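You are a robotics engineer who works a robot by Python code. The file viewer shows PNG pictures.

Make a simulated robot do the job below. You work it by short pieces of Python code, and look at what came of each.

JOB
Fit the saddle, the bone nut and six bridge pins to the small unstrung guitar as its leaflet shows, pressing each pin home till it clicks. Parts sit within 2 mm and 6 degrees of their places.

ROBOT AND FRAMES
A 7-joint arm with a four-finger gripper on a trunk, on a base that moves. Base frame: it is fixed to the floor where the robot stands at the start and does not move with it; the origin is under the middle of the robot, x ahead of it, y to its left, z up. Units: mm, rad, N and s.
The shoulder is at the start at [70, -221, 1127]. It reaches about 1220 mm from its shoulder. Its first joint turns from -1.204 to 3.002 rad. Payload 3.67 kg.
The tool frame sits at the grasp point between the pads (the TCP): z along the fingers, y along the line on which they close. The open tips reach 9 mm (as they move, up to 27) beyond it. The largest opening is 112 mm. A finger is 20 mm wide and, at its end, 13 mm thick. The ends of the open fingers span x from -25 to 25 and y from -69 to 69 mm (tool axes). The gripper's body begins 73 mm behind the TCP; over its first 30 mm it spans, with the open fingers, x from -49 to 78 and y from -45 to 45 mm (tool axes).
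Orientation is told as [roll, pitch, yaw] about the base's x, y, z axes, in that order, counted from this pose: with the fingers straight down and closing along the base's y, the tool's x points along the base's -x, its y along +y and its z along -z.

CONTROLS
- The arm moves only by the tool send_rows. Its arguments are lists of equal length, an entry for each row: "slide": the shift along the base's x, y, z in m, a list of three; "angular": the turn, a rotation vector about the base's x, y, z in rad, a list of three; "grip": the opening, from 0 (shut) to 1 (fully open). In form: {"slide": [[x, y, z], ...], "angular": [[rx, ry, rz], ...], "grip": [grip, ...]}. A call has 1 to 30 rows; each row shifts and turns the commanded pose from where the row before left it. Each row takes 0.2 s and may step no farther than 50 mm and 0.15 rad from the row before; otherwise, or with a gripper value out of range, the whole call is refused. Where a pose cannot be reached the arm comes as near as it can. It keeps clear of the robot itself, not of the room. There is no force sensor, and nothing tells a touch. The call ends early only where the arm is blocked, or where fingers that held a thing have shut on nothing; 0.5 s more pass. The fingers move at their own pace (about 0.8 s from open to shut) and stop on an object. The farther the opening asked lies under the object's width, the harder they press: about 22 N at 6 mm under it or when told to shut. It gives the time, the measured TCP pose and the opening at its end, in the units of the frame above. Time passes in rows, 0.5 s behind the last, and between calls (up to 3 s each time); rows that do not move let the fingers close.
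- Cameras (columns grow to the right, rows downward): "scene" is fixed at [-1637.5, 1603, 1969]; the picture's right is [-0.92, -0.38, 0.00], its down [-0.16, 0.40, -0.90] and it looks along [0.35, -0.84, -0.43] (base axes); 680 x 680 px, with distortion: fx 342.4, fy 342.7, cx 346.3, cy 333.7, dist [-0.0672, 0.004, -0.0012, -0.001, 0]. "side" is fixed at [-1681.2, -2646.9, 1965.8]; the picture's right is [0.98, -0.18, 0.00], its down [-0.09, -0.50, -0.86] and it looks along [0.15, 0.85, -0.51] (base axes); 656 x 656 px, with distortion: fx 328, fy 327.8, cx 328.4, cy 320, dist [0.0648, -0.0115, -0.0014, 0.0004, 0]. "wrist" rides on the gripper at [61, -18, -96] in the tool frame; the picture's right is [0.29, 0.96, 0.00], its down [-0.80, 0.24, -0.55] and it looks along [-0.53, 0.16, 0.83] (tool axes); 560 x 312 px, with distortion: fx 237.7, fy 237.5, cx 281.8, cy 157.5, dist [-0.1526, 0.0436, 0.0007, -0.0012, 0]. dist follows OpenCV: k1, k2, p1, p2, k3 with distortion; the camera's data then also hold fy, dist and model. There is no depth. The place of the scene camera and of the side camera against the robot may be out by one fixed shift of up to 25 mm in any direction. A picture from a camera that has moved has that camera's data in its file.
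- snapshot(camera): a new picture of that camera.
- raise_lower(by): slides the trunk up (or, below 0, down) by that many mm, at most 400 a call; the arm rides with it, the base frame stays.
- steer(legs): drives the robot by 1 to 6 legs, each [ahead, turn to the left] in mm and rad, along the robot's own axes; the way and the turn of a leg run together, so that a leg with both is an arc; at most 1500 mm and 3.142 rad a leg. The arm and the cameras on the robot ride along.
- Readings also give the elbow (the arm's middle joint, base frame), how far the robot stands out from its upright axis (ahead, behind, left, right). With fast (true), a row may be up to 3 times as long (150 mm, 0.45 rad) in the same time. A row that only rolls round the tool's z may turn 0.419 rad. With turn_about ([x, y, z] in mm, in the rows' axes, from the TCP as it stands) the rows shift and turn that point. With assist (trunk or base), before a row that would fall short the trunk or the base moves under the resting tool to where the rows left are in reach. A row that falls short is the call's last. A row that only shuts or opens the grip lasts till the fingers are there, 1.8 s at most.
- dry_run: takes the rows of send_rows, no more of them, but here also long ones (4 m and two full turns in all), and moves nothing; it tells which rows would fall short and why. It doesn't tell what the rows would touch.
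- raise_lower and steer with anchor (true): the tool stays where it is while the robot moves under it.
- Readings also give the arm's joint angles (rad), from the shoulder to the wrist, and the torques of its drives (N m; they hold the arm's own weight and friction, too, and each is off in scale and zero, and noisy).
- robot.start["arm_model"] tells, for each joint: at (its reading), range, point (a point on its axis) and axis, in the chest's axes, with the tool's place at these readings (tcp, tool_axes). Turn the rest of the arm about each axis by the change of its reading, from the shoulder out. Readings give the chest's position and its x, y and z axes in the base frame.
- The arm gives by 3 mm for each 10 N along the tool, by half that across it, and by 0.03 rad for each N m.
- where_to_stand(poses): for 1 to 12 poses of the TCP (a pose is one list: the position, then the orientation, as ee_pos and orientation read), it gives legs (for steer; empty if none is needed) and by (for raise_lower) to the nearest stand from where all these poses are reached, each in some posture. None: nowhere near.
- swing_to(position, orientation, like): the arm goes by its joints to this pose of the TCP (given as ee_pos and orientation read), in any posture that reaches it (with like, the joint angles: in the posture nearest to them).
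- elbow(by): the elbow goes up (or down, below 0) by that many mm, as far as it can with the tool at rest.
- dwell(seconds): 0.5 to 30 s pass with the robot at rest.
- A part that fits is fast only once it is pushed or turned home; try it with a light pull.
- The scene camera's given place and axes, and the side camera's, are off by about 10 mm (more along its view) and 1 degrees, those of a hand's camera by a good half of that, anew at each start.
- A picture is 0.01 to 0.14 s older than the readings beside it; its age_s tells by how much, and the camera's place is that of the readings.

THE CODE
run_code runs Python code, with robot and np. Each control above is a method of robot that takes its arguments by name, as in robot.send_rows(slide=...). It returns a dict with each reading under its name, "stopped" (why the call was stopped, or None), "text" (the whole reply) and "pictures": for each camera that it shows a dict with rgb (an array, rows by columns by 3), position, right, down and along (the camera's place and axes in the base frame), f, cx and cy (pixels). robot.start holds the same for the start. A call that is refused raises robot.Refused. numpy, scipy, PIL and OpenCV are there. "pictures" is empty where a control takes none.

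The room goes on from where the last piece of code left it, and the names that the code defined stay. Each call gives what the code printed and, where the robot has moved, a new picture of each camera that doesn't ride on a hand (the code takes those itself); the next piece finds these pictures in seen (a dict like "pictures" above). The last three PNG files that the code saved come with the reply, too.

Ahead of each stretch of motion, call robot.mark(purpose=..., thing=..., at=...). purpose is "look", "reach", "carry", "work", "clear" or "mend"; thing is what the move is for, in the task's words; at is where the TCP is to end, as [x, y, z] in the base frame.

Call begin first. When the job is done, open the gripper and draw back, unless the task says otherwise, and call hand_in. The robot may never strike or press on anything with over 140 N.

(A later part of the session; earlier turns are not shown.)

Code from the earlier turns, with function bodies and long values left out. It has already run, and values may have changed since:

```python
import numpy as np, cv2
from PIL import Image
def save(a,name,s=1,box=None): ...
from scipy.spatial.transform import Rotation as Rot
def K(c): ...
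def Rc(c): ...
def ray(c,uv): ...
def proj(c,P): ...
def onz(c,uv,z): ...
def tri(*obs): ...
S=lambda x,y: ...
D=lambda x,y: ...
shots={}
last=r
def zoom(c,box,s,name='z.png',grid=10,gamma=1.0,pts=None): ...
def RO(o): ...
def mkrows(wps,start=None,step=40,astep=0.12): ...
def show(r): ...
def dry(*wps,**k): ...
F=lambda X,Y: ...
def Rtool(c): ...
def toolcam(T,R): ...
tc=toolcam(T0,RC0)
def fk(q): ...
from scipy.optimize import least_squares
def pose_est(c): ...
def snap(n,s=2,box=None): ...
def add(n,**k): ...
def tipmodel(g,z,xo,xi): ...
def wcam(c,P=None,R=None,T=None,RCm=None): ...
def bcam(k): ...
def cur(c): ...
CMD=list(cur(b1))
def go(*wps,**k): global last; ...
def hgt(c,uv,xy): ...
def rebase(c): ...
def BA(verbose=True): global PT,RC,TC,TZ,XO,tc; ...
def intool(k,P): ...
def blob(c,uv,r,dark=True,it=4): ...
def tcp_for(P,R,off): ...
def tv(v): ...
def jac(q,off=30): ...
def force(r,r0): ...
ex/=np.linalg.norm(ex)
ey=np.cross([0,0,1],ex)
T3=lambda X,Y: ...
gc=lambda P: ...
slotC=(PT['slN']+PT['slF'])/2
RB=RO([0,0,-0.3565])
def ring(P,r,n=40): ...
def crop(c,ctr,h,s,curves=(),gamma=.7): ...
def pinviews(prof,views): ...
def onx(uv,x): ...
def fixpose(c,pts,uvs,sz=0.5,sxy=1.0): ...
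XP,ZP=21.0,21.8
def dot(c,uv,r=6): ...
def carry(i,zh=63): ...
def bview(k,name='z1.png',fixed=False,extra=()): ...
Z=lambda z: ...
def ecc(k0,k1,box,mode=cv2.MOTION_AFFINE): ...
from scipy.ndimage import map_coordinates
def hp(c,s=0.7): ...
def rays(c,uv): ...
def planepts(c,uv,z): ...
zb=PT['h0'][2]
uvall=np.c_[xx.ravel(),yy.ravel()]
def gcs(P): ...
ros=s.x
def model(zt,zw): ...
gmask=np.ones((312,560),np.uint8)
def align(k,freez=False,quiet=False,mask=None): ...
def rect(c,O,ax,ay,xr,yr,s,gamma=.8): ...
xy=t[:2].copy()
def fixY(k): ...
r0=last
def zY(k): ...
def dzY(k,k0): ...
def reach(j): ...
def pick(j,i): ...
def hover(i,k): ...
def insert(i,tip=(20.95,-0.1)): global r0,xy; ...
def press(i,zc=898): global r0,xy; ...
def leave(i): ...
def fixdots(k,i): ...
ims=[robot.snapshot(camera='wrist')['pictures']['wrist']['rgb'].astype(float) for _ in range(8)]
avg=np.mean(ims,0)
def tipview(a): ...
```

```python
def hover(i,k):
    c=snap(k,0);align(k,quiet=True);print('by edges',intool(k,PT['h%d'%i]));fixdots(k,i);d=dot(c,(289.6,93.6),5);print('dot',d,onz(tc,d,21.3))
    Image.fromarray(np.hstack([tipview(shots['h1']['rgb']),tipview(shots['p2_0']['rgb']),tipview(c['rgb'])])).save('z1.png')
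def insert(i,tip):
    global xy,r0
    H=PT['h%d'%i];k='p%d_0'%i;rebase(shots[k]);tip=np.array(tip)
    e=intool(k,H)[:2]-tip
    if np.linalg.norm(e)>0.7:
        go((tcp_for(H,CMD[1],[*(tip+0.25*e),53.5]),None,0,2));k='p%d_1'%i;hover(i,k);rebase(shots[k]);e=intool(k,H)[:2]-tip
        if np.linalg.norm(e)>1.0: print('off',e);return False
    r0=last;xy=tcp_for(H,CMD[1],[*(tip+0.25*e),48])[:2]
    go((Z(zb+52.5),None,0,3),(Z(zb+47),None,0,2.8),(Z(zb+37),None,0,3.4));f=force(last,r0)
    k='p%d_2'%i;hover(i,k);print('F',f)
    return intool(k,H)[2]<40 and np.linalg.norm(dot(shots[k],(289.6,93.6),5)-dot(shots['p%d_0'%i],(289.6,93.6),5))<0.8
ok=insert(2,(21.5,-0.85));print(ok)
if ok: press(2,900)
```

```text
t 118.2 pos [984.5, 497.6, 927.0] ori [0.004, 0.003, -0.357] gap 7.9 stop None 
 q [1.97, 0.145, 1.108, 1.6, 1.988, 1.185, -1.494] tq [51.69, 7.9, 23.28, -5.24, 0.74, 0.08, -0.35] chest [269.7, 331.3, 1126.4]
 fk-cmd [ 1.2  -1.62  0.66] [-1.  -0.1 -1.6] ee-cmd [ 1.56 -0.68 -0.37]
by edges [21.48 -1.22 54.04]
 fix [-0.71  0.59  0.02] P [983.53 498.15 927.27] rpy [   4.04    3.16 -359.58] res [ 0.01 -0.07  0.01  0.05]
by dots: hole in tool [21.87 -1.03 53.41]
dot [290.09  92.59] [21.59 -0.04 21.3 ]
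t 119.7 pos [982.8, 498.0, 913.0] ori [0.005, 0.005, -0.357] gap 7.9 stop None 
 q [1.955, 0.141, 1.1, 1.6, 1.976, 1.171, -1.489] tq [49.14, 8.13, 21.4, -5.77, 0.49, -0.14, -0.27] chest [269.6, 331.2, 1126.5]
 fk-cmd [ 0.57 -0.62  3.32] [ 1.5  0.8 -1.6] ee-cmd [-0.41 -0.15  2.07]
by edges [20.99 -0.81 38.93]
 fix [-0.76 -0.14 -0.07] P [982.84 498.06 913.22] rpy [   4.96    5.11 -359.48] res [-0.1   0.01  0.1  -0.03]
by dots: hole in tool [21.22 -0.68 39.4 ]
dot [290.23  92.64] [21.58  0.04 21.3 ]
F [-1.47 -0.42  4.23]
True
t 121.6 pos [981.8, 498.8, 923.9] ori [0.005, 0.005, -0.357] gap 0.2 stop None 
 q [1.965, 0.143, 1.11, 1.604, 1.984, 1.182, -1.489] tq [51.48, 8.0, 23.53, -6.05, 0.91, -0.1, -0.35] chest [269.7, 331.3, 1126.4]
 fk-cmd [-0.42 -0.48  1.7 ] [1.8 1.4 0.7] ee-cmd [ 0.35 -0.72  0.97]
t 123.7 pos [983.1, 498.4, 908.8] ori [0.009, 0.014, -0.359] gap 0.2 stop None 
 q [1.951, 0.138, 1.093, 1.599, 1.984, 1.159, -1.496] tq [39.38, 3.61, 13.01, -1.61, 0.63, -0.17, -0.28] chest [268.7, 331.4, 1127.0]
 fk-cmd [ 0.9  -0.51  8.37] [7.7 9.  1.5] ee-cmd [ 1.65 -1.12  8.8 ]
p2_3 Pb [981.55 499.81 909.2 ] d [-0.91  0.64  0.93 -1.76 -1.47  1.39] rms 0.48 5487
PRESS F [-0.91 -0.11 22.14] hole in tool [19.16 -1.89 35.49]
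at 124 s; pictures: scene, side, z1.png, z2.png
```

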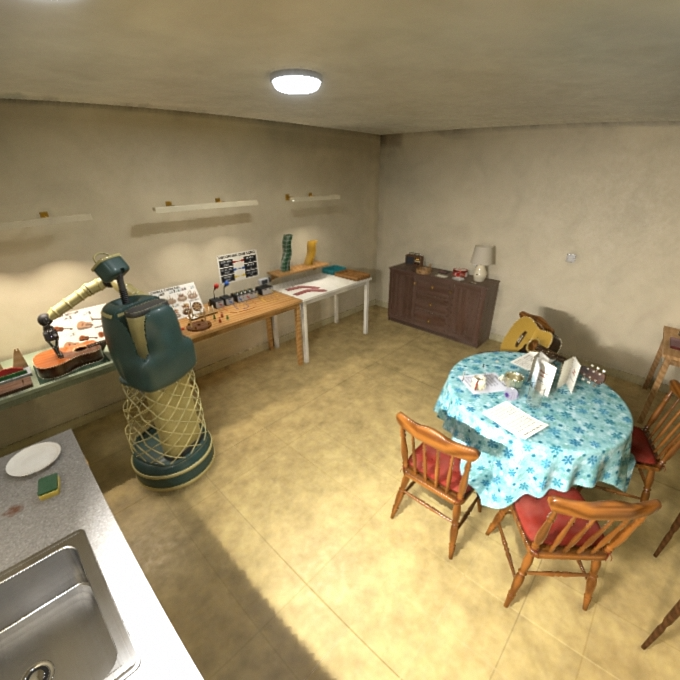

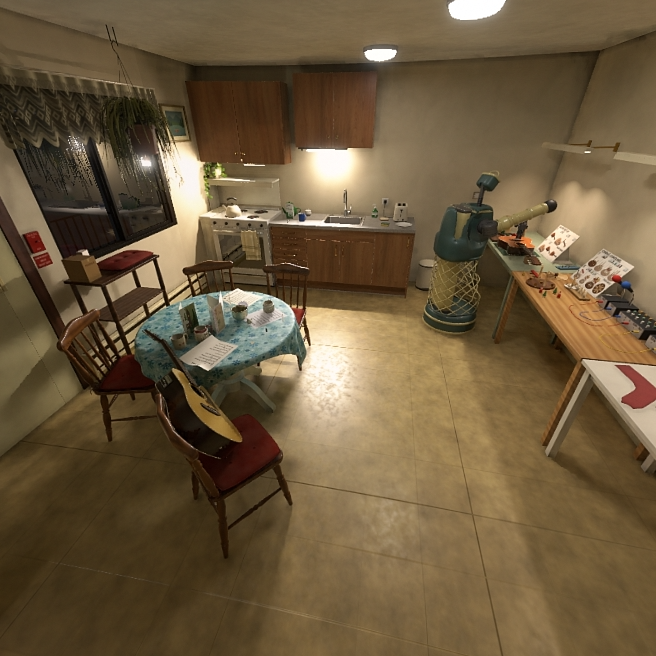

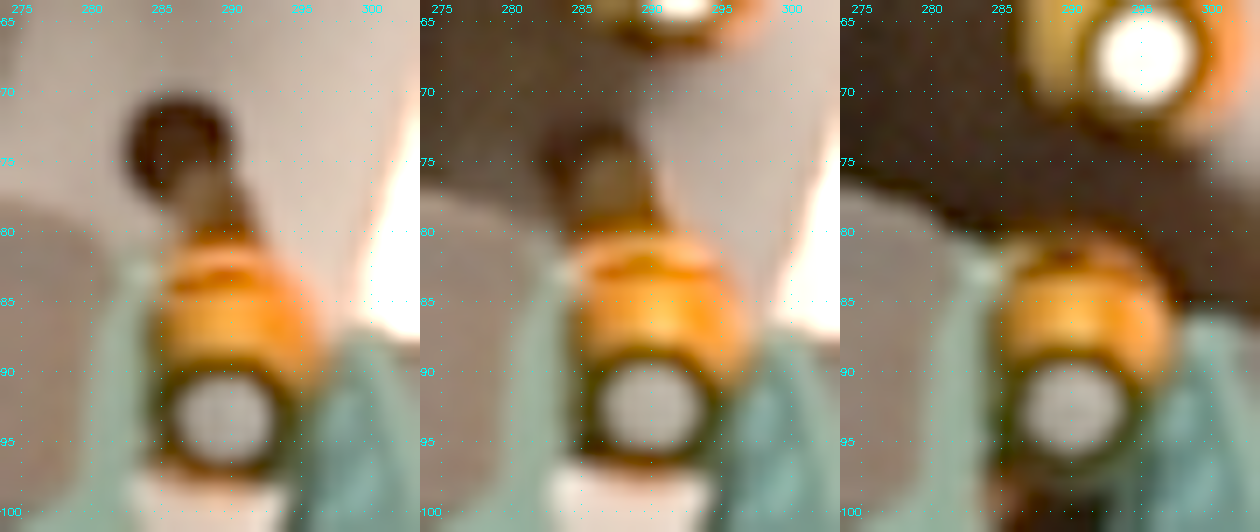

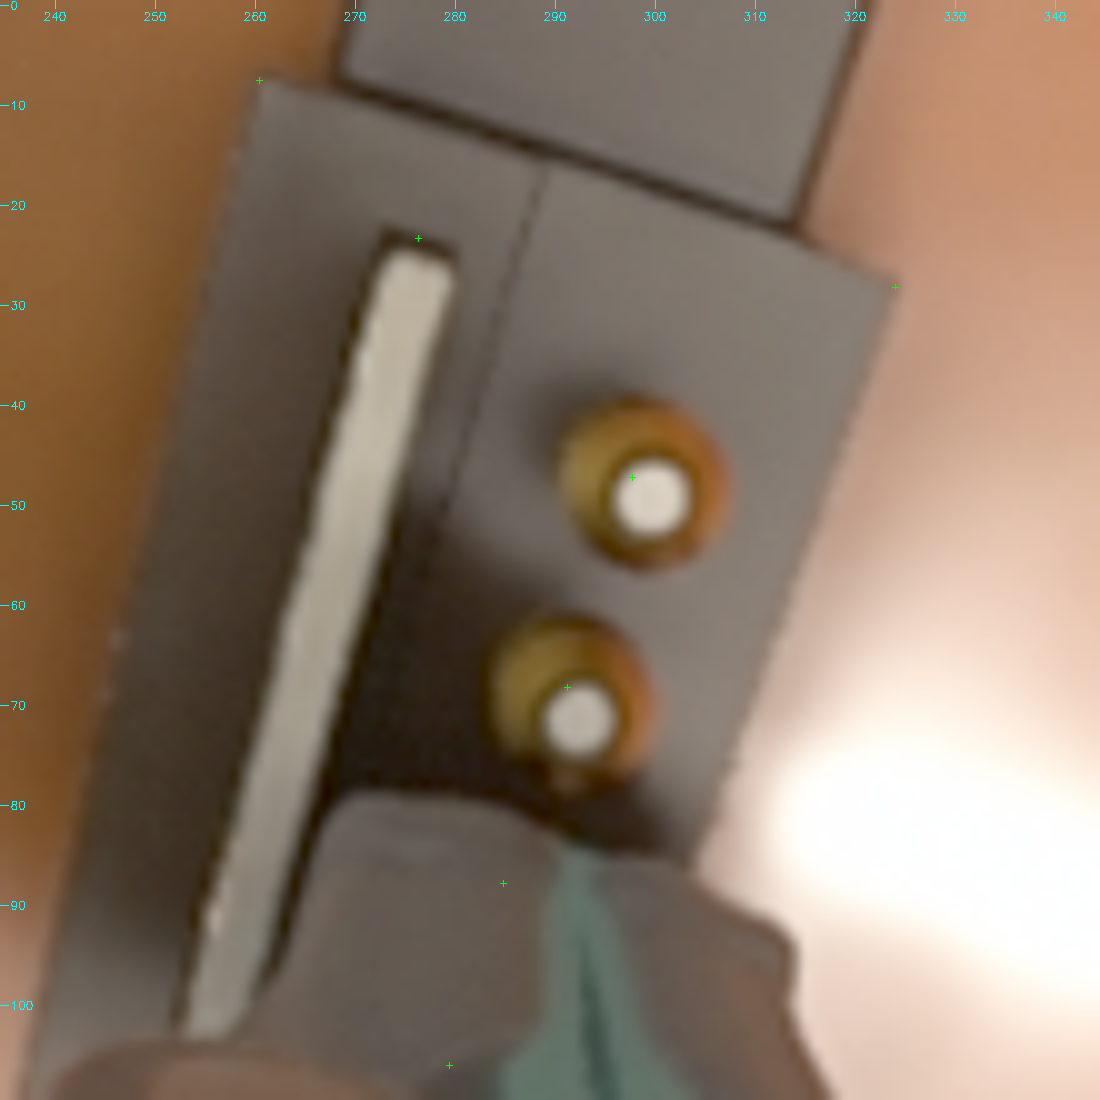

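```python
leave(2);reach(2)
```

```text
t 124.9 pos [982.1, 499.0, 929.4] ori [0.001, 0.004, -0.359] gap 20.0 stop None 
 q [1.977, 0.141, 1.107, 1.602, 1.997, 1.187, -1.494] tq [51.91, 8.24, 23.04, -5.21, 0.88, 0.19, -0.45] chest [270.8, 333.1, 1126.3]
 fk-cmd [-0.18 -1.09  1.12] [-2.6  1.9 -0.1] ee-cmd [ 0.65 -0.52 -0.6 ]
p2_4 Pb [981.1  499.66 930.13] d [-0.68  0.41  0.45 -3.08 -0.01  2.26] rms 0.64 5839
pin 0 dot vs home (px) [ 0.6  -0.47] height 
pin 1 dot vs home (px) [ 0.49 -0.64] height 7.973240810098105
pin 2 dot vs home (px) [ 0.91 -0.4 ] height 8.750859760252297
t 129.6 pos [1057.7, -158.5, 845.6] ori [0.008, 0.0, -0.357] gap 20.0 stop None 
 q [2.002, 1.005, 0.824, 1.55, 1.822, 1.203, -2.363] tq [42.57, -16.21, 24.87, -2.24, 0.89, 0.02, -0.26] chest [270.0, 330.6, 1126.8]
 fk-cmd [-0.13 -1.07  2.11] [ 3.6 -5.9 -2.2] ee-cmd [ 0.74 -1.24 -0.87]
 fix [-0.25 -0.16 -0.32] P [1057.18 -158.69  846.21] rpy [   6.68   -2.42 -358.14] res [-0.28  0.13  0.3  -0.16]
[array([298.87,  33.35]), array([291.07,  86.98])] [21.78  1.01 32.  ]
at 130 s; pictures: scene, side, z2.png, z1.png
```

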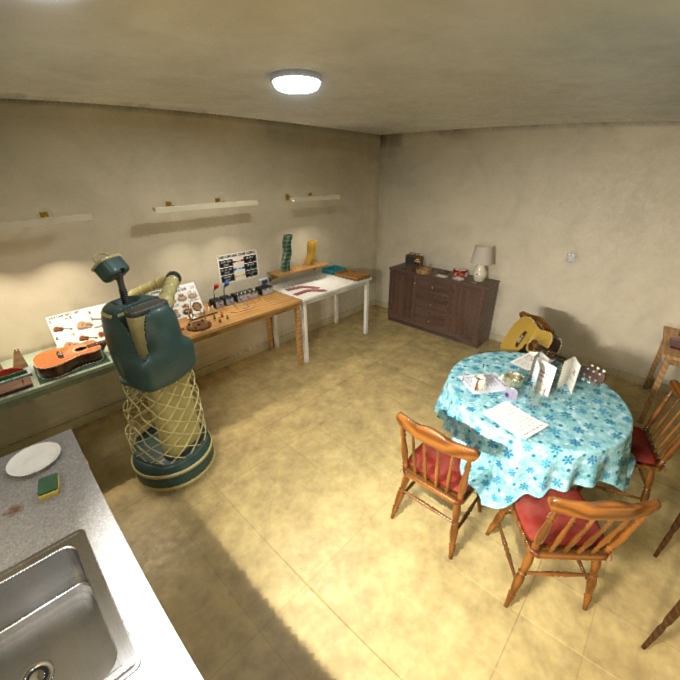

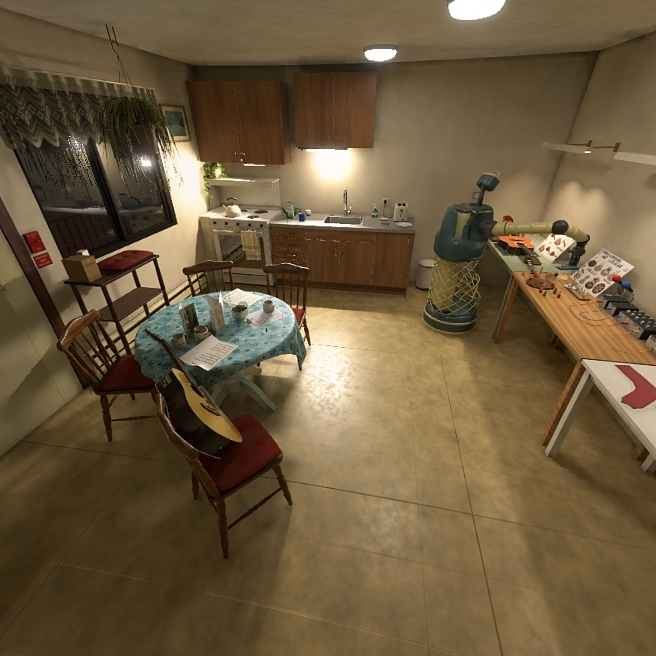

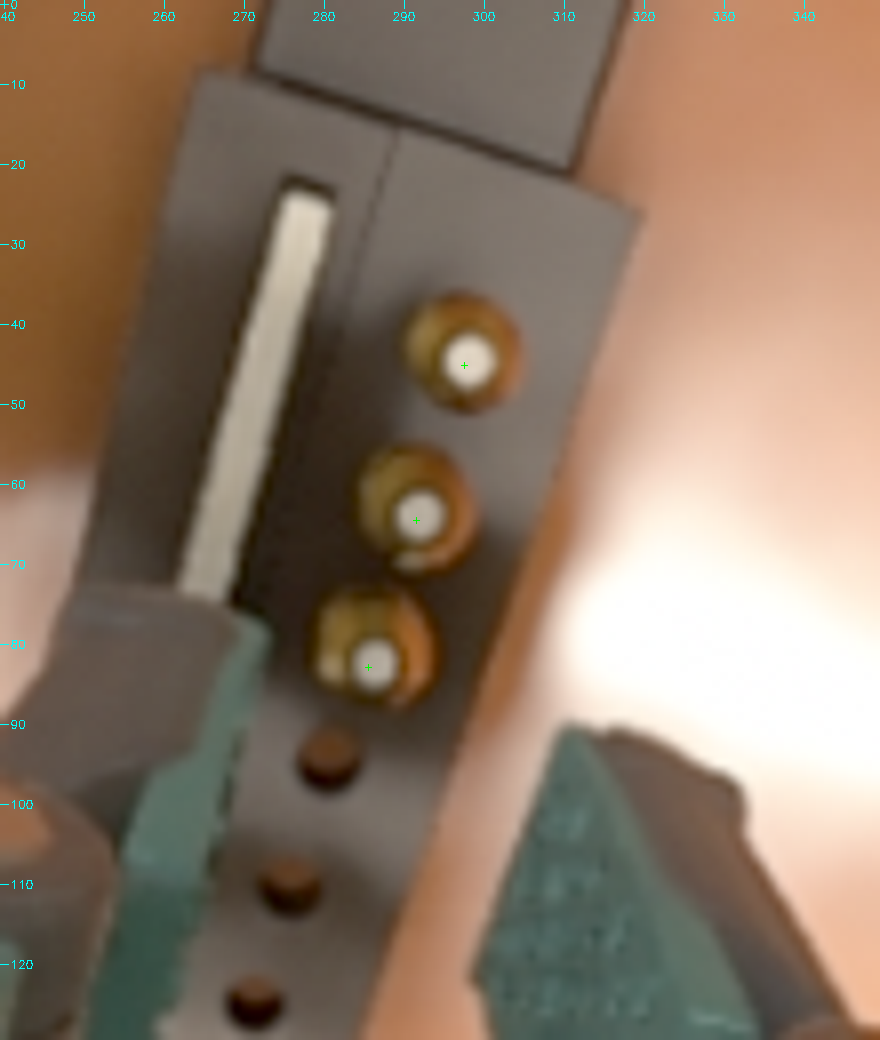

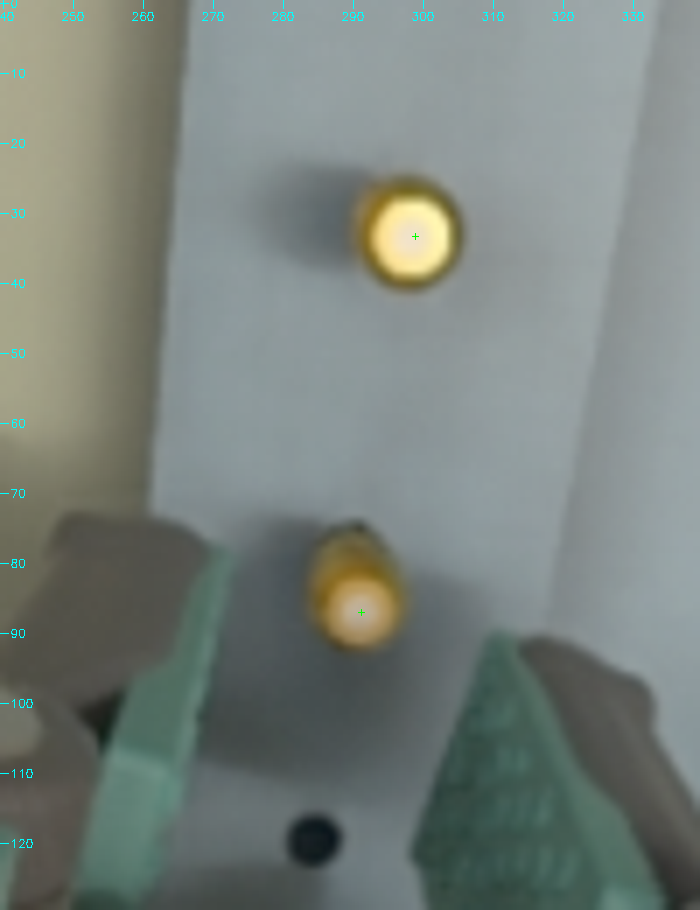

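```python
def pick(j,i):
    k='g%d_0'%j;rebase(shots[k]);e=intool(k,PT['dot%d'%j])[:2]-[XP,0]
    gP=tcp_for(PT['dot%d'%j],CMD[1],[XP+.25*e[0],.25*e[1],21.3])
    go((gP,None,0.18,5.5),(gP,None,0.18),(gP,None,0))
    assert 7<last['finger_gap']<8.8
    c=snap('g%d_1'%j,0);print('dot',dot(c,(289.6,93.6),5))
    robot.mark(purpose='carry',thing='bridge pin',at=tcp_for(PT['h%d'%i],RB,[XP,0,38]).tolist())
    tH=tcp_for(PT['h%d'%i],RB,[XP,0.6,57])
    p=gP+[0,0,35];a=p+(np.array([975,-60,975])-p)*[.6,.5,.75]
    go((gP+[0,0,15],None,0,5),(p,None,0,20),(a,RB,0,47),([950,20,985],RB,0,47),(tH+[-4,-50,42],RB,0,47),(tH+[0,0,12],RB,0,30),(tH,RB,0,6))
    hover(i,'p%d_0'%i)
pick(2,3)
```

```text
t 130.7 pos [1056.4, -158.4, 835.3] ori [0.006, -0.002, -0.359] gap 8.0 stop None 
 q [1.988, 1.004, 0.82, 1.55, 1.819, 1.185, -2.36] tq [42.09, -15.79, 25.43, -3.02, 0.88, 0.05, -0.37] chest [270.0, 330.7, 1126.8]
 fk-cmd [-1.16 -0.24  1.34] [ 0.5 -1.5 -2.5] ee-cmd [-0.54 -0.69 -0.22]
dot [289.16  94.54]
t 136.2 pos [993.6, 492.7, 930.5] ori [-0.004, 0.0, -0.358] gap 8.0 stop None 
 q [1.972, 0.143, 1.103, 1.578, 1.998, 1.197, -1.518] tq [52.02, 9.2, 24.03, -5.72, 0.84, -0.03, -0.36] chest [270.4, 332.4, 1127.2]
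 fk-cmd [ 0.56 -0.4   0.22] [-2.7  2.1 -3.3] ee-cmd [ 0.84 -0.74 -0.43]
by edges [17.52 -0.47 57.74]
 fix [-4.79 -0.13 -1.64] P [988.64 493.22 929.34] rpy [  -3.18    1.95 -361.54] res [ 4.66  3.61 -0.87 -2.21 -4.12 -1.8 ]
by dots: hole in tool [17.12  2.34 55.44]
dot [289.47  94.83] [20.36  0.02 21.3 ]
at 136 s; pictures: scene, side, z1.png
```

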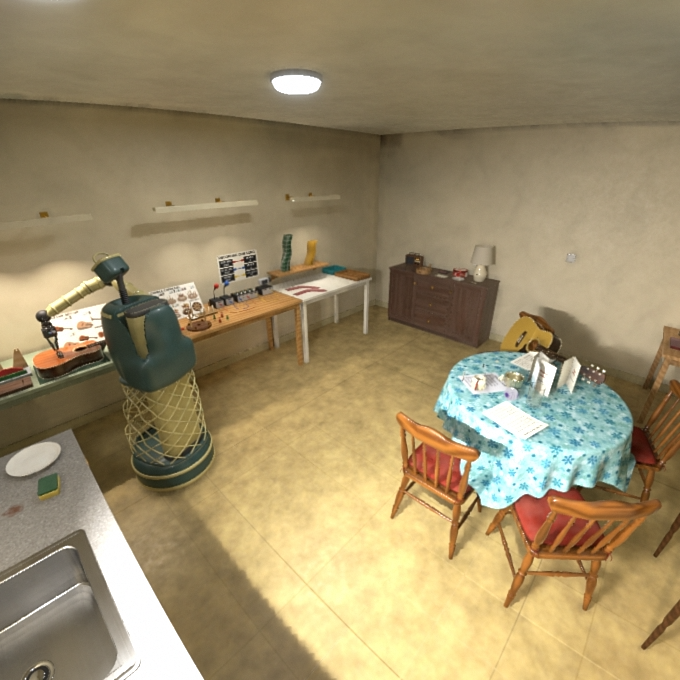

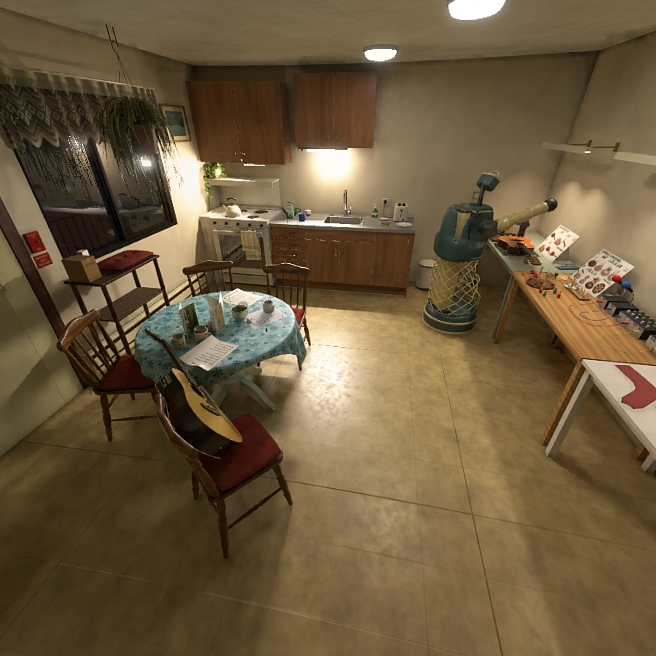

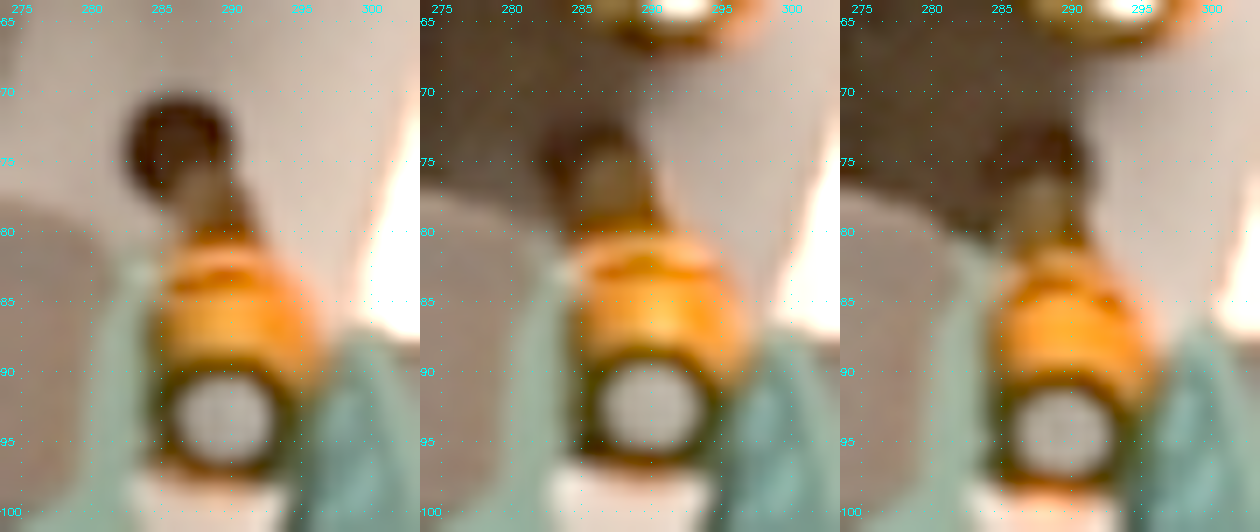

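```python
def fixdots(k,i,n0=0):
    c=shots[k];B=wcam(c);T=[PT['h%d'%n]+[0,0,9.3]+ey*0.15 for n in range(n0,i)];Q=proj(B,T);T=[t for t,q in zip(T,Q) if q[1]>10];Q=proj(B,T)
    g=cv2.GaussianBlur(c['rgb'][...,2].astype(np.float32),(0,0),1.8)
    sh=max(((a,b) for a in np.arange(-5,5.1,.5) for b in np.arange(-5,5.1,.5)),key=lambda s:map_coordinates(g,[Q[:,1]+s[1],Q[:,0]+s[0]],order=1).sum())
    fixpose(c,T,[dot(c,q+sh,4.5) for q in Q])
    if i<6: print('by dots: hole in tool',intool(k,PT['h%d'%i]))
def zfit(k,k0='p2_3'):
    c=shots[k];R_=bcam(k0);P=planepts(R_,uvall,866);g=gcs(P);r=np.hypot(*(g-ros[:2]).T)
    rgb=R_['rgb'].astype(float);og=((rgb[...,0]>1.45*rgb[...,1])&(rgb[...,0]>140)&(rgb[...,1]>1.3*rgb[...,2])).astype(np.uint8)
    ed=(cv2.dilate(og,np.ones((5,5)))-cv2.erode(og,np.ones((5,5))))[uvall[:,1],uvall[:,0]]>0
    m=((abs(r-ros[2]+1)<7)&(g[:,1]>ros[1]-30))|(ed&(g[:,1]>120)&(uvall[:,1]<205)&(uvall[:,0]>410))|(ed&(uvall[:,0]<160)&(uvall[:,1]>120)&(uvall[:,1]<180)&(r>60))
    P=P[m];A=hp(R_,.9)[uvall[m,1],uvall[m,0]];B=hp(c,.9)
    cam=lambda x:wcam(c,c['Pb']+x[:3],Rot.from_rotvec(x[3:]/1000).as_matrix()@c['Rb'])
    q=proj(cam(np.zeros(6)),P);ok=map_coordinates(gmask,[q[:,1],q[:,0]],order=0,cval=0)>0
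    def f(x):
        q=proj(cam(x),P[ok]);return np.r_[(map_coordinates(B,[q[:,1],q[:,0]],order=1,mode='nearest',output=np.float64)-A[ok])/.6,x[:2]*10,x[2]/2,x[3:]]
    s=least_squares(f,np.zeros(6),lambda x:np.array([(f(x+e*.08)-f(x-e*.08))/.16 for e in np.eye(6)]).T,loss='soft_l1',max_nfev=25)
    print(k,'zfit',s.x,'z',round(c['Pb'][2]+s.x[2],2),'rms',round(float(np.sqrt((s.fun**2).mean())*.6),2),ok.sum())
print(shots['p2_3']['Pb']);zfit('p1_3');zfit('h14')
def hover(i,k):
    c=snap(k,0);fixdots(k,i);d=dot(c,(289.6,93.6),5);print('dot',d,onz(tc,d,21.3))
    Image.fromarray(np.hstack([tipview(shots['h1']['rgb']),tipview(shots['p2_0']['rgb']),tipview(c['rgb'])])).save('z1.png')
def press(i,zc=900):
    global xy,r0
    H=PT['h%d'%i];p=CMD[0].copy();t=tcp_for(H,CMD[1],[19.5,-1.5,36])
    robot.mark(purpose='work',thing='bridge pin',at=t.tolist());xy=t[:2]
    go((p,None,0.14),(p,None,0.14),(p+[0,0,6],None,0.14),(Z(zb+49),None,0.14),(Z(zb+49),None,0.14),(Z(zb+49),None,0));r0=last
    assert last['finger_gap']<1
    go((Z(zc),None,0,3.3));f=force(last,r0);k='p%d_3'%i;snap(k,0);fixdots(k,i);print('PRESS F',f);zfit(k)
    bview(k,'z2.png',fixed=True)
def leave(i):
    robot.mark(purpose='clear',thing='bridge pin',at=Z(930).tolist())
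    go((Z(914),None,0,7),(Z(930),None,0.18,8))
    k='p%d_4'%i;c=snap(k,0);fixdots(k,i);B=bcam(k);H=PT['h%d'%i];q=proj(B,H+[0,0,9.3])[0];uv=dot(c,q,4.5);print('pin',i,uv-q,'height',hgt(B,uv,H)[2]-H[2])
    zoom(c,(240,0,350,130),8,'z2.png',gamma=0.6,pts=[q]);rebase(c)
fixdots('p3_0',3)
```

```text
[981.55 499.81 909.2 ]
p1_3 zfit [  1.13  -0.42   0.1   -1.24  -4.18 -10.54] z 909.01 rms 0.3 6085
h14 zfit [  1.66  -0.46   0.04  -1.54  -4.96 -14.75] z 909.31 rms 0.37 6039
 fix [-0.08  0.83  0.07] P [993.35 494.19 931.05] rpy [  -3.05    1.61 -358.47] res [ 0.03 -0.05  0.14  0.05 -0.15 -0.  ]
by dots: hole in tool [21.2  -0.17 57.15]
at 136 s; pictures: none, as the robot has not moved
```

```python
def topv(c,z=866): 
    X,Y=np.meshgrid(np.arange(-200,200,1/3),np.arange(-90,170,1/3));P=np.r_[slotC[:2],z]+X.reshape(-1,1)*ey+Y.reshape(-1,1)*ex
    q=proj(c,P).reshape(*X.shape,2).astype(np.float32);return cv2.remap(c['rgb'],q[...,0],q[...,1],cv2.INTER_LINEAR)
A,B=topv(bcam('h2')),topv(bcam('p3_0'))
Image.fromarray(np.dstack([A.mean(2),B.mean(2),B.mean(2)]).astype(np.uint8)).save('z1.png')
save(shots['p3_0']['rgb'],'z2.png',2)
```

```text
at 136 s; pictures: z1.png, z2.png
```

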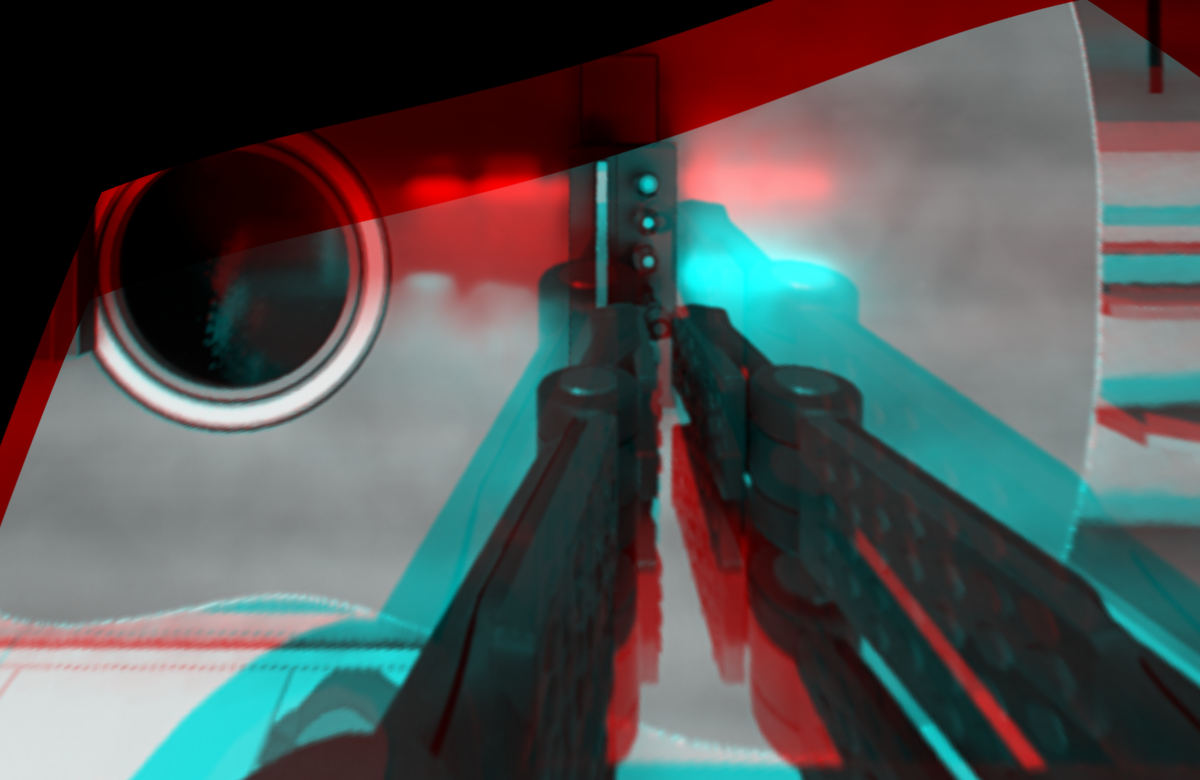

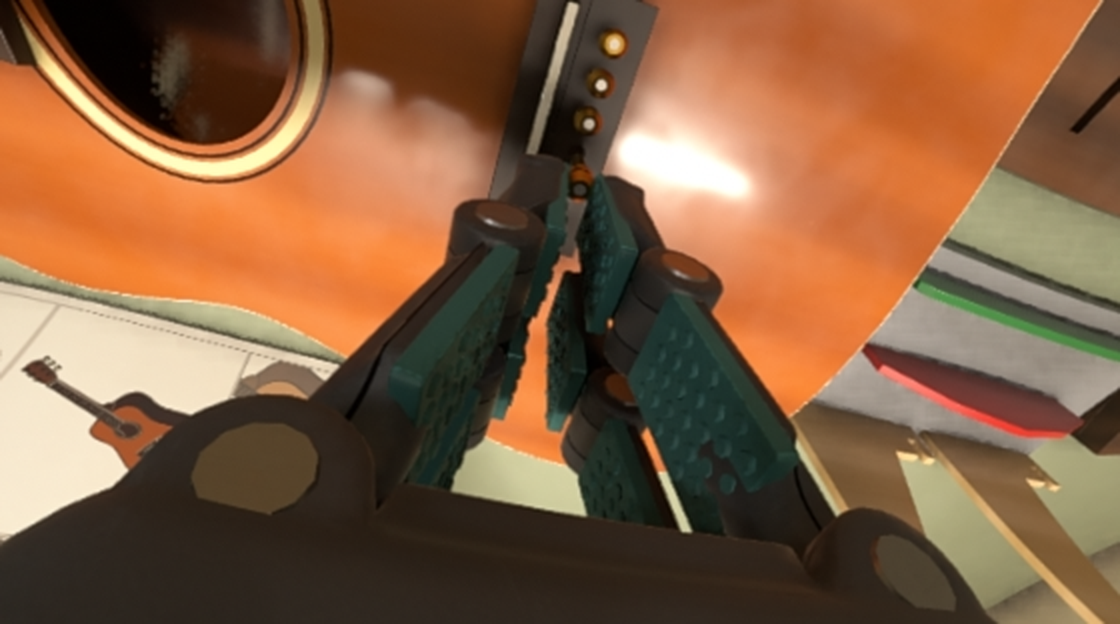

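```python
ok=insert(3,(20.45,-0.4));print(ok)
if ok: press(3)
```

```text
t 136.8 pos [993.0, 493.1, 928.8] ori [-0.004, 0.0, -0.358] gap 8.0 stop None 
 q [1.97, 0.143, 1.101, 1.578, 1.997, 1.194, -1.518] tq [52.56, 8.3, 21.54, -5.5, 0.84, 0.08, -0.35] chest [270.5, 332.4, 1127.1]
 fk-cmd [ 0.69 -1.79  1.56] [ 0.3  0.  -1.7] ee-cmd [ 0.13 -1.44  1.41]
 fix [ 0.3   0.74 -0.03] P [993.5  493.8  928.72] rpy [  -3.29    1.71 -359.44] res [-0.1  -0.02  0.13  0.11 -0.   -0.08]
by dots: hole in tool [21.48  0.12 54.82]
dot [289.47  94.58] [20.49 -0.02 21.3 ]
off [1.03 0.52]
False
at 137 s; pictures: scene, side, z1.png
```

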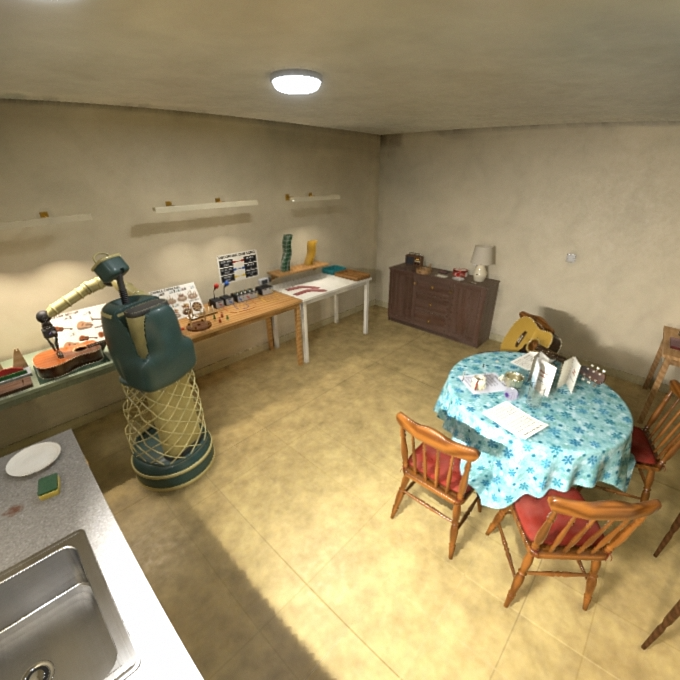

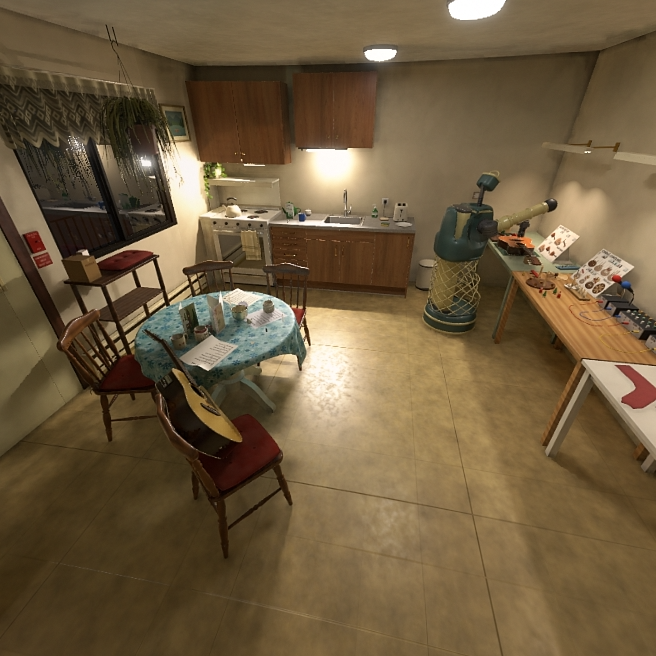

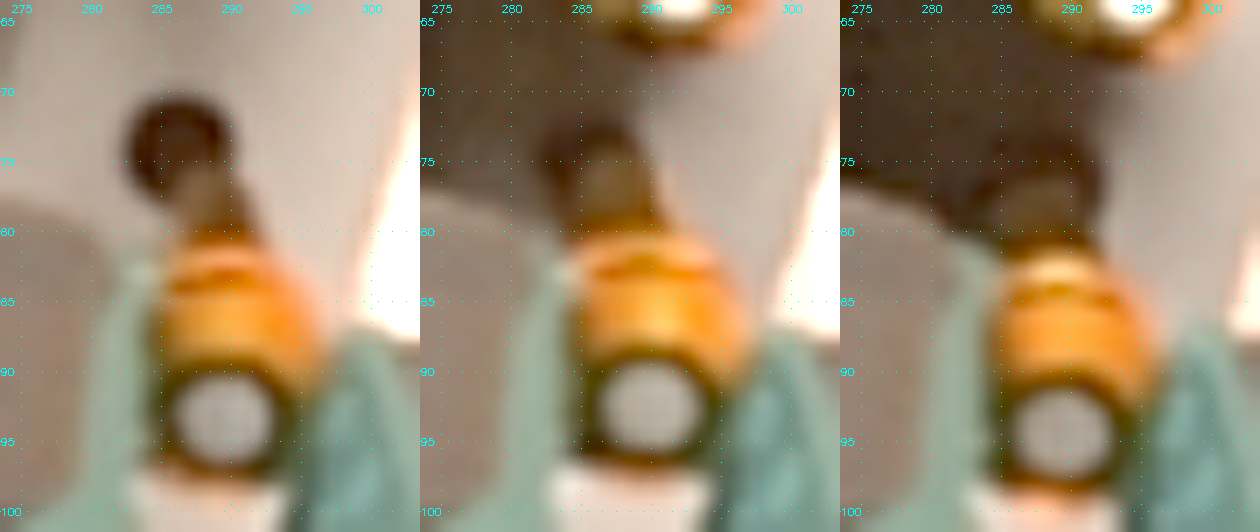

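```python
def cont(i,tip,k):
    global xy,r0
    H=PT['h%d'%i];tip=np.array(tip);rebase(shots[k]);e=intool(k,H)[:2]-tip
    go((tcp_for(H,CMD[1],[*(tip+0.3*e),52]),None,0,1.6));k+='b';hover(i,k);rebase(shots[k]);e=intool(k,H)[:2]-tip
    if np.linalg.norm(e)>1.0: print('off',e);return False
    r0=last;xy=tcp_for(H,CMD[1],[*(tip+0.25*e),48])[:2]
    go((Z(min(CMD[0][2]-.5,zb+51)),None,0,3),(Z(zb+47),None,0,2.8),(Z(zb+37),None,0,3.4));f=force(last,r0)
    k='p%d_2'%i;hover(i,k);print('F',f)
    return intool(k,H)[2]<40.5 and np.linalg.norm(dot(shots[k],(289.6,93.6),5)-dot(shots['p%d_0'%i],(289.6,93.6),5))<0.8
ok=cont(3,(20.45,-0.4),'p3_1');print(ok)
if ok: press(3)
```

```text
t 137.5 pos [992.7, 494.7, 925.3] ori [-0.004, 0.0, -0.358] gap 8.0 stop None 
 q [1.967, 0.141, 1.1, 1.58, 1.993, 1.19, -1.513] tq [52.2, 6.73, 23.57, -5.49, 0.96, -0.06, -0.36] chest [270.4, 332.4, 1127.2]
 fk-cmd [-0.58 -0.37 -0.02] [ 0.9 -0.9 -1.1] ee-cmd [-0.25  0.31 -0.59]
 fix [-0.52  0.46  0.08] P [992.18 494.71 925.21] rpy [  -2.81    1.19 -359.61] res [-0.04 -0.11  0.13  0.08 -0.08  0.02]
by dots: hole in tool [19.95 -0.3  51.3 ]
dot [289.48  94.54] [20.51 -0.02 21.3 ]
t 139.0 pos [993.2, 494.0, 912.2] ori [-0.006, 0.0, -0.358] gap 8.0 stop None 
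 q [1.953, 0.136, 1.091, 1.578, 1.981, 1.18, -1.511] tq [50.67, 6.24, 21.57, -5.06, 0.73, -0.32, -0.31] chest [270.3, 332.2, 1127.2]
 fk-cmd [ 0.26 -0.62  1.51] [-2.8  0.5  1.2] ee-cmd [ 0.65 -0.64  1.27]
 fix [-0.6   0.44  0.01] P [992.85 494.66 912.18] rpy [  -5.05    1.22 -358.32] res [-0.11 -0.08  0.11  0.08  0.02 -0.01]
by dots: hole in tool [20.61 -0.41 38.27]
dot [289.59  94.52] [20.53  0.03 21.3 ]
F [-1.28 -0.52  4.02]
True
t 140.9 pos [992.7, 496.2, 924.2] ori [-0.004, 0.0, -0.358] gap 0.2 stop None 
 q [1.972, 0.133, 1.089, 1.578, 2.002, 1.182, -1.518] tq [51.15, 7.54, 24.33, -6.87, 0.76, 0.06, -0.3] chest [270.5, 332.4, 1127.1]
 fk-cmd [-0.42 -0.37  0.64] [-1.8  0.9  2.1] ee-cmd [0.55 0.24 1.27]
t 142.5 pos [993.1, 495.0, 909.6] ori [-0.003, 0.009, -0.357] gap 0.2 stop None 
 q [1.951, 0.131, 1.084, 1.571, 1.993, 1.171, -1.52] tq [37.07, 2.8, 14.49, -1.29, 0.96, -0.45, -0.29] chest [269.6, 330.0, 1127.3]
 fk-cmd [1.24 0.03 8.7 ] [2.8 8.  1.6] ee-cmd [ 0.95 -0.96  9.6 ]
 fix [-0.31  0.07 -0.06] P [992.88 495.5  909.45] rpy [  -3.16    9.15 -357.81] res [-0.14 -0.02  0.13  0.04  0.02 -0.04]
by dots: hole in tool [20.07 -1.28 35.71]
PRESS F [ 0.41 -1.98 23.47]
p3_3 zfit [-1.45  1.04 -0.15 -0.29  2.52 13.47] z 909.29 rms 0.39 5229
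at 143 s; pictures: scene, side, z1.png, z2.png
```

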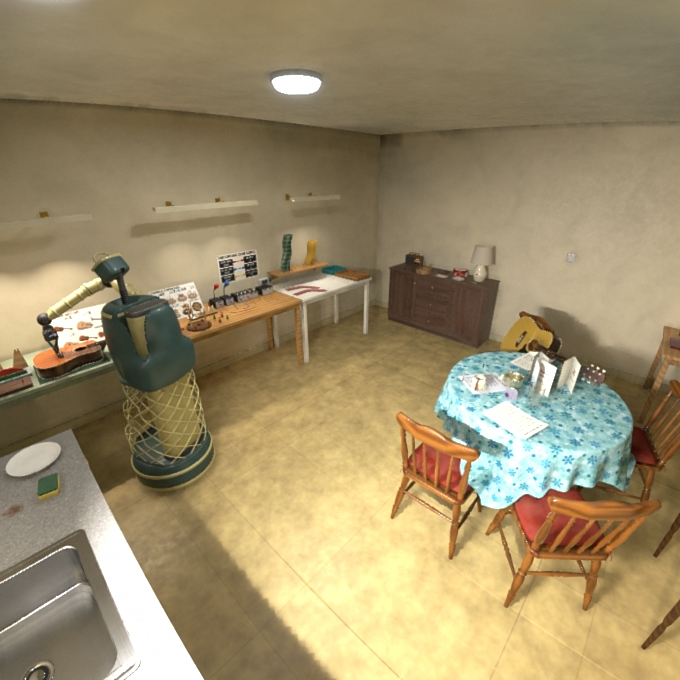

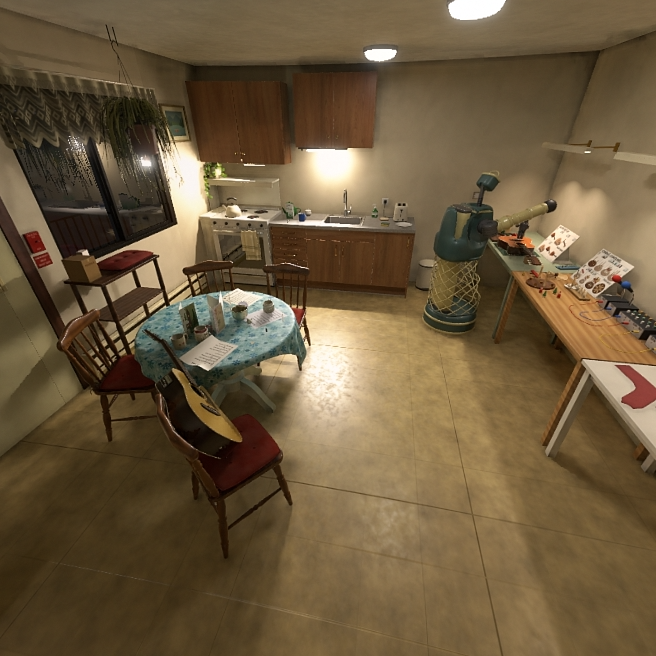

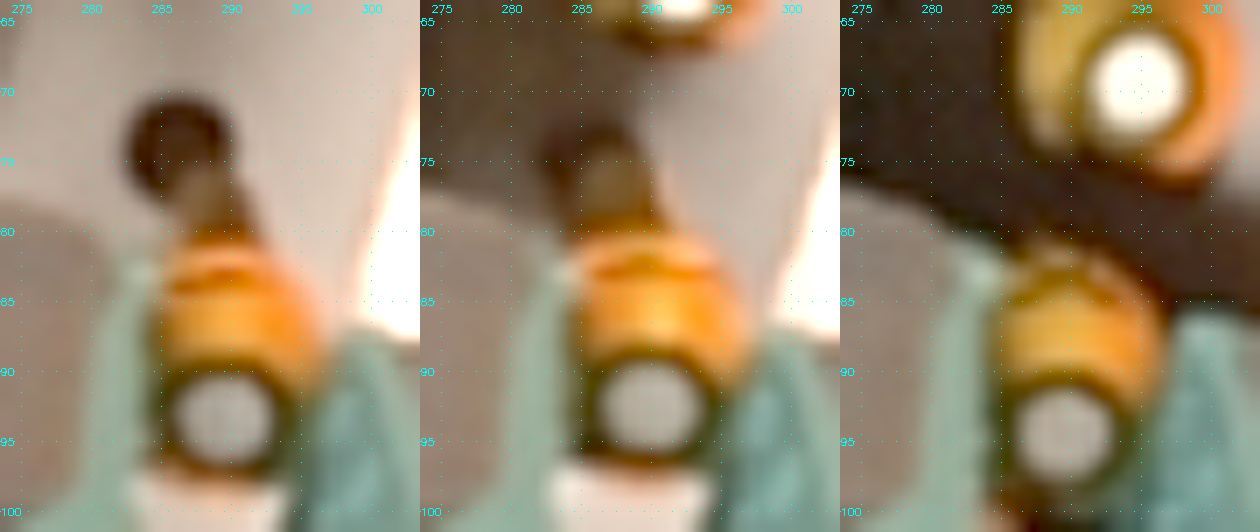

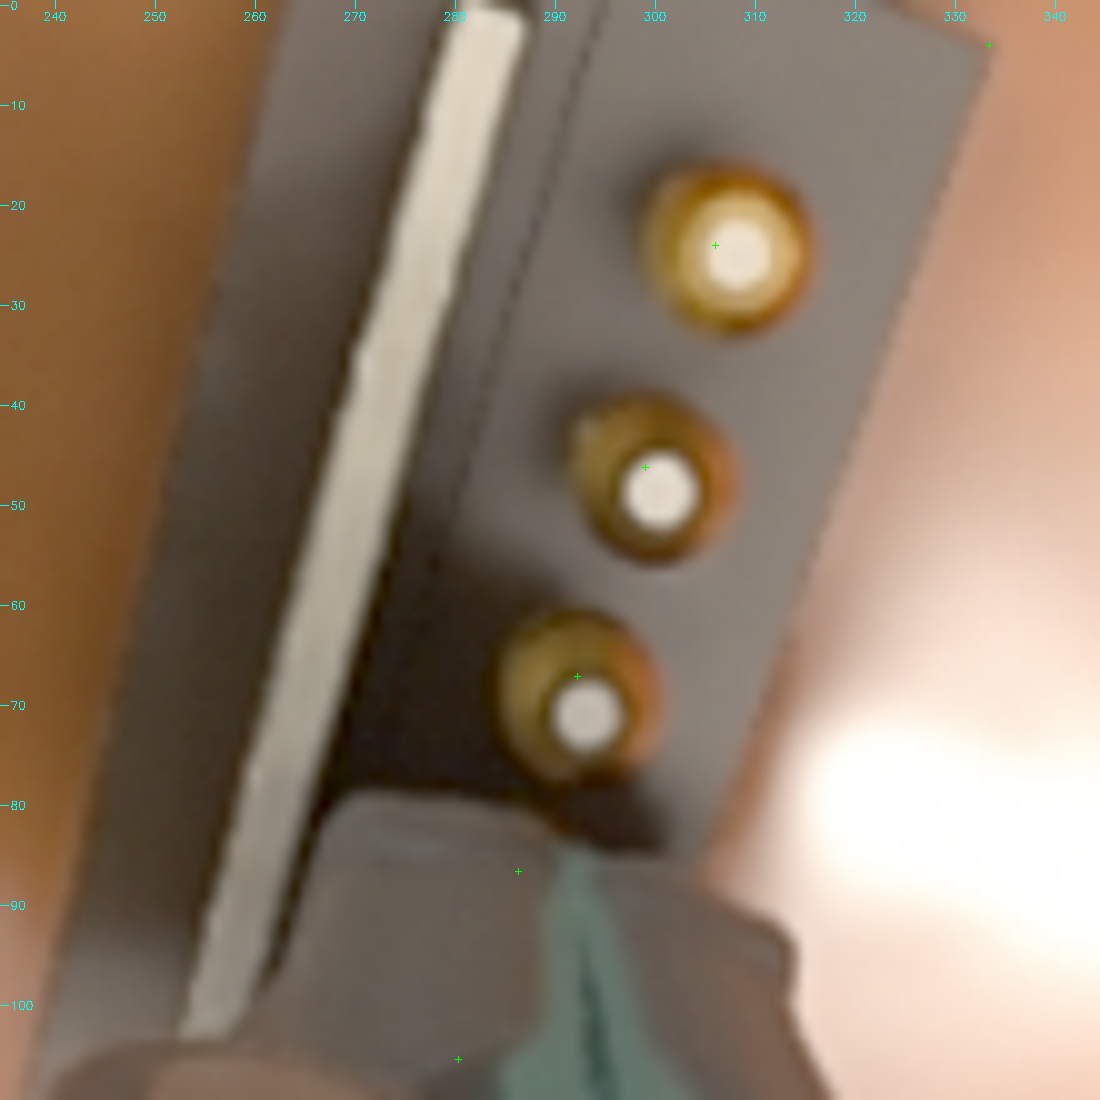

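```python
leave(3);reach(1)
```

```text
t 143.9 pos [992.2, 495.4, 929.3] ori [0.0, 0.003, -0.357] gap 19.9 stop None 
 q [1.974, 0.14, 1.1, 1.578, 2.004, 1.19, -1.52] tq [51.64, 7.93, 23.03, -4.87, 1.01, 0.12, -0.32] chest [270.5, 332.1, 1126.7]
 fk-cmd [ 0.17 -0.78  0.7 ] [4.  1.6 1.2] ee-cmd [ 0.05 -0.56 -0.7 ]
 fix [0.12 0.08 0.07] P [992.89 495.5  930.04] rpy [   0.18    3.65 -358.04] res [-0.03 -0.08  0.06  0.04 -0.03  0.05]
by dots: hole in tool [20.19 -1.41 56.19]
pin 3 [0.18 0.41] height 10.272075512404399
t 148.7 pos [1029.3, -152.1, 845.1] ori [-0.003, -0.003, -0.357] gap 19.9 stop None 
 q [2.04, 1.045, 0.796, 1.637, 1.787, 1.203, -2.314] tq [39.92, -15.92, 25.36, -2.75, 0.88, 0.09, -0.34] chest [269.8, 331.5, 1126.1]
 fk-cmd [-1.76 -0.35  0.54] [-2.8 -2.7 -2. ] ee-cmd [-0.22  0.24 -1.36]
 fix [-0.19 -0.35 -0.38] P [1028.58 -152.61  845.32] rpy [  -1.56   -3.17 -357.95] res [ 0.19  0.23 -0.23 -0.28]
[array([297.22,  35.85]), array([290.12,  89.84])] [20.31  0.59 31.1 ]
at 149 s; pictures: scene, side, z2.png, z1.png
```

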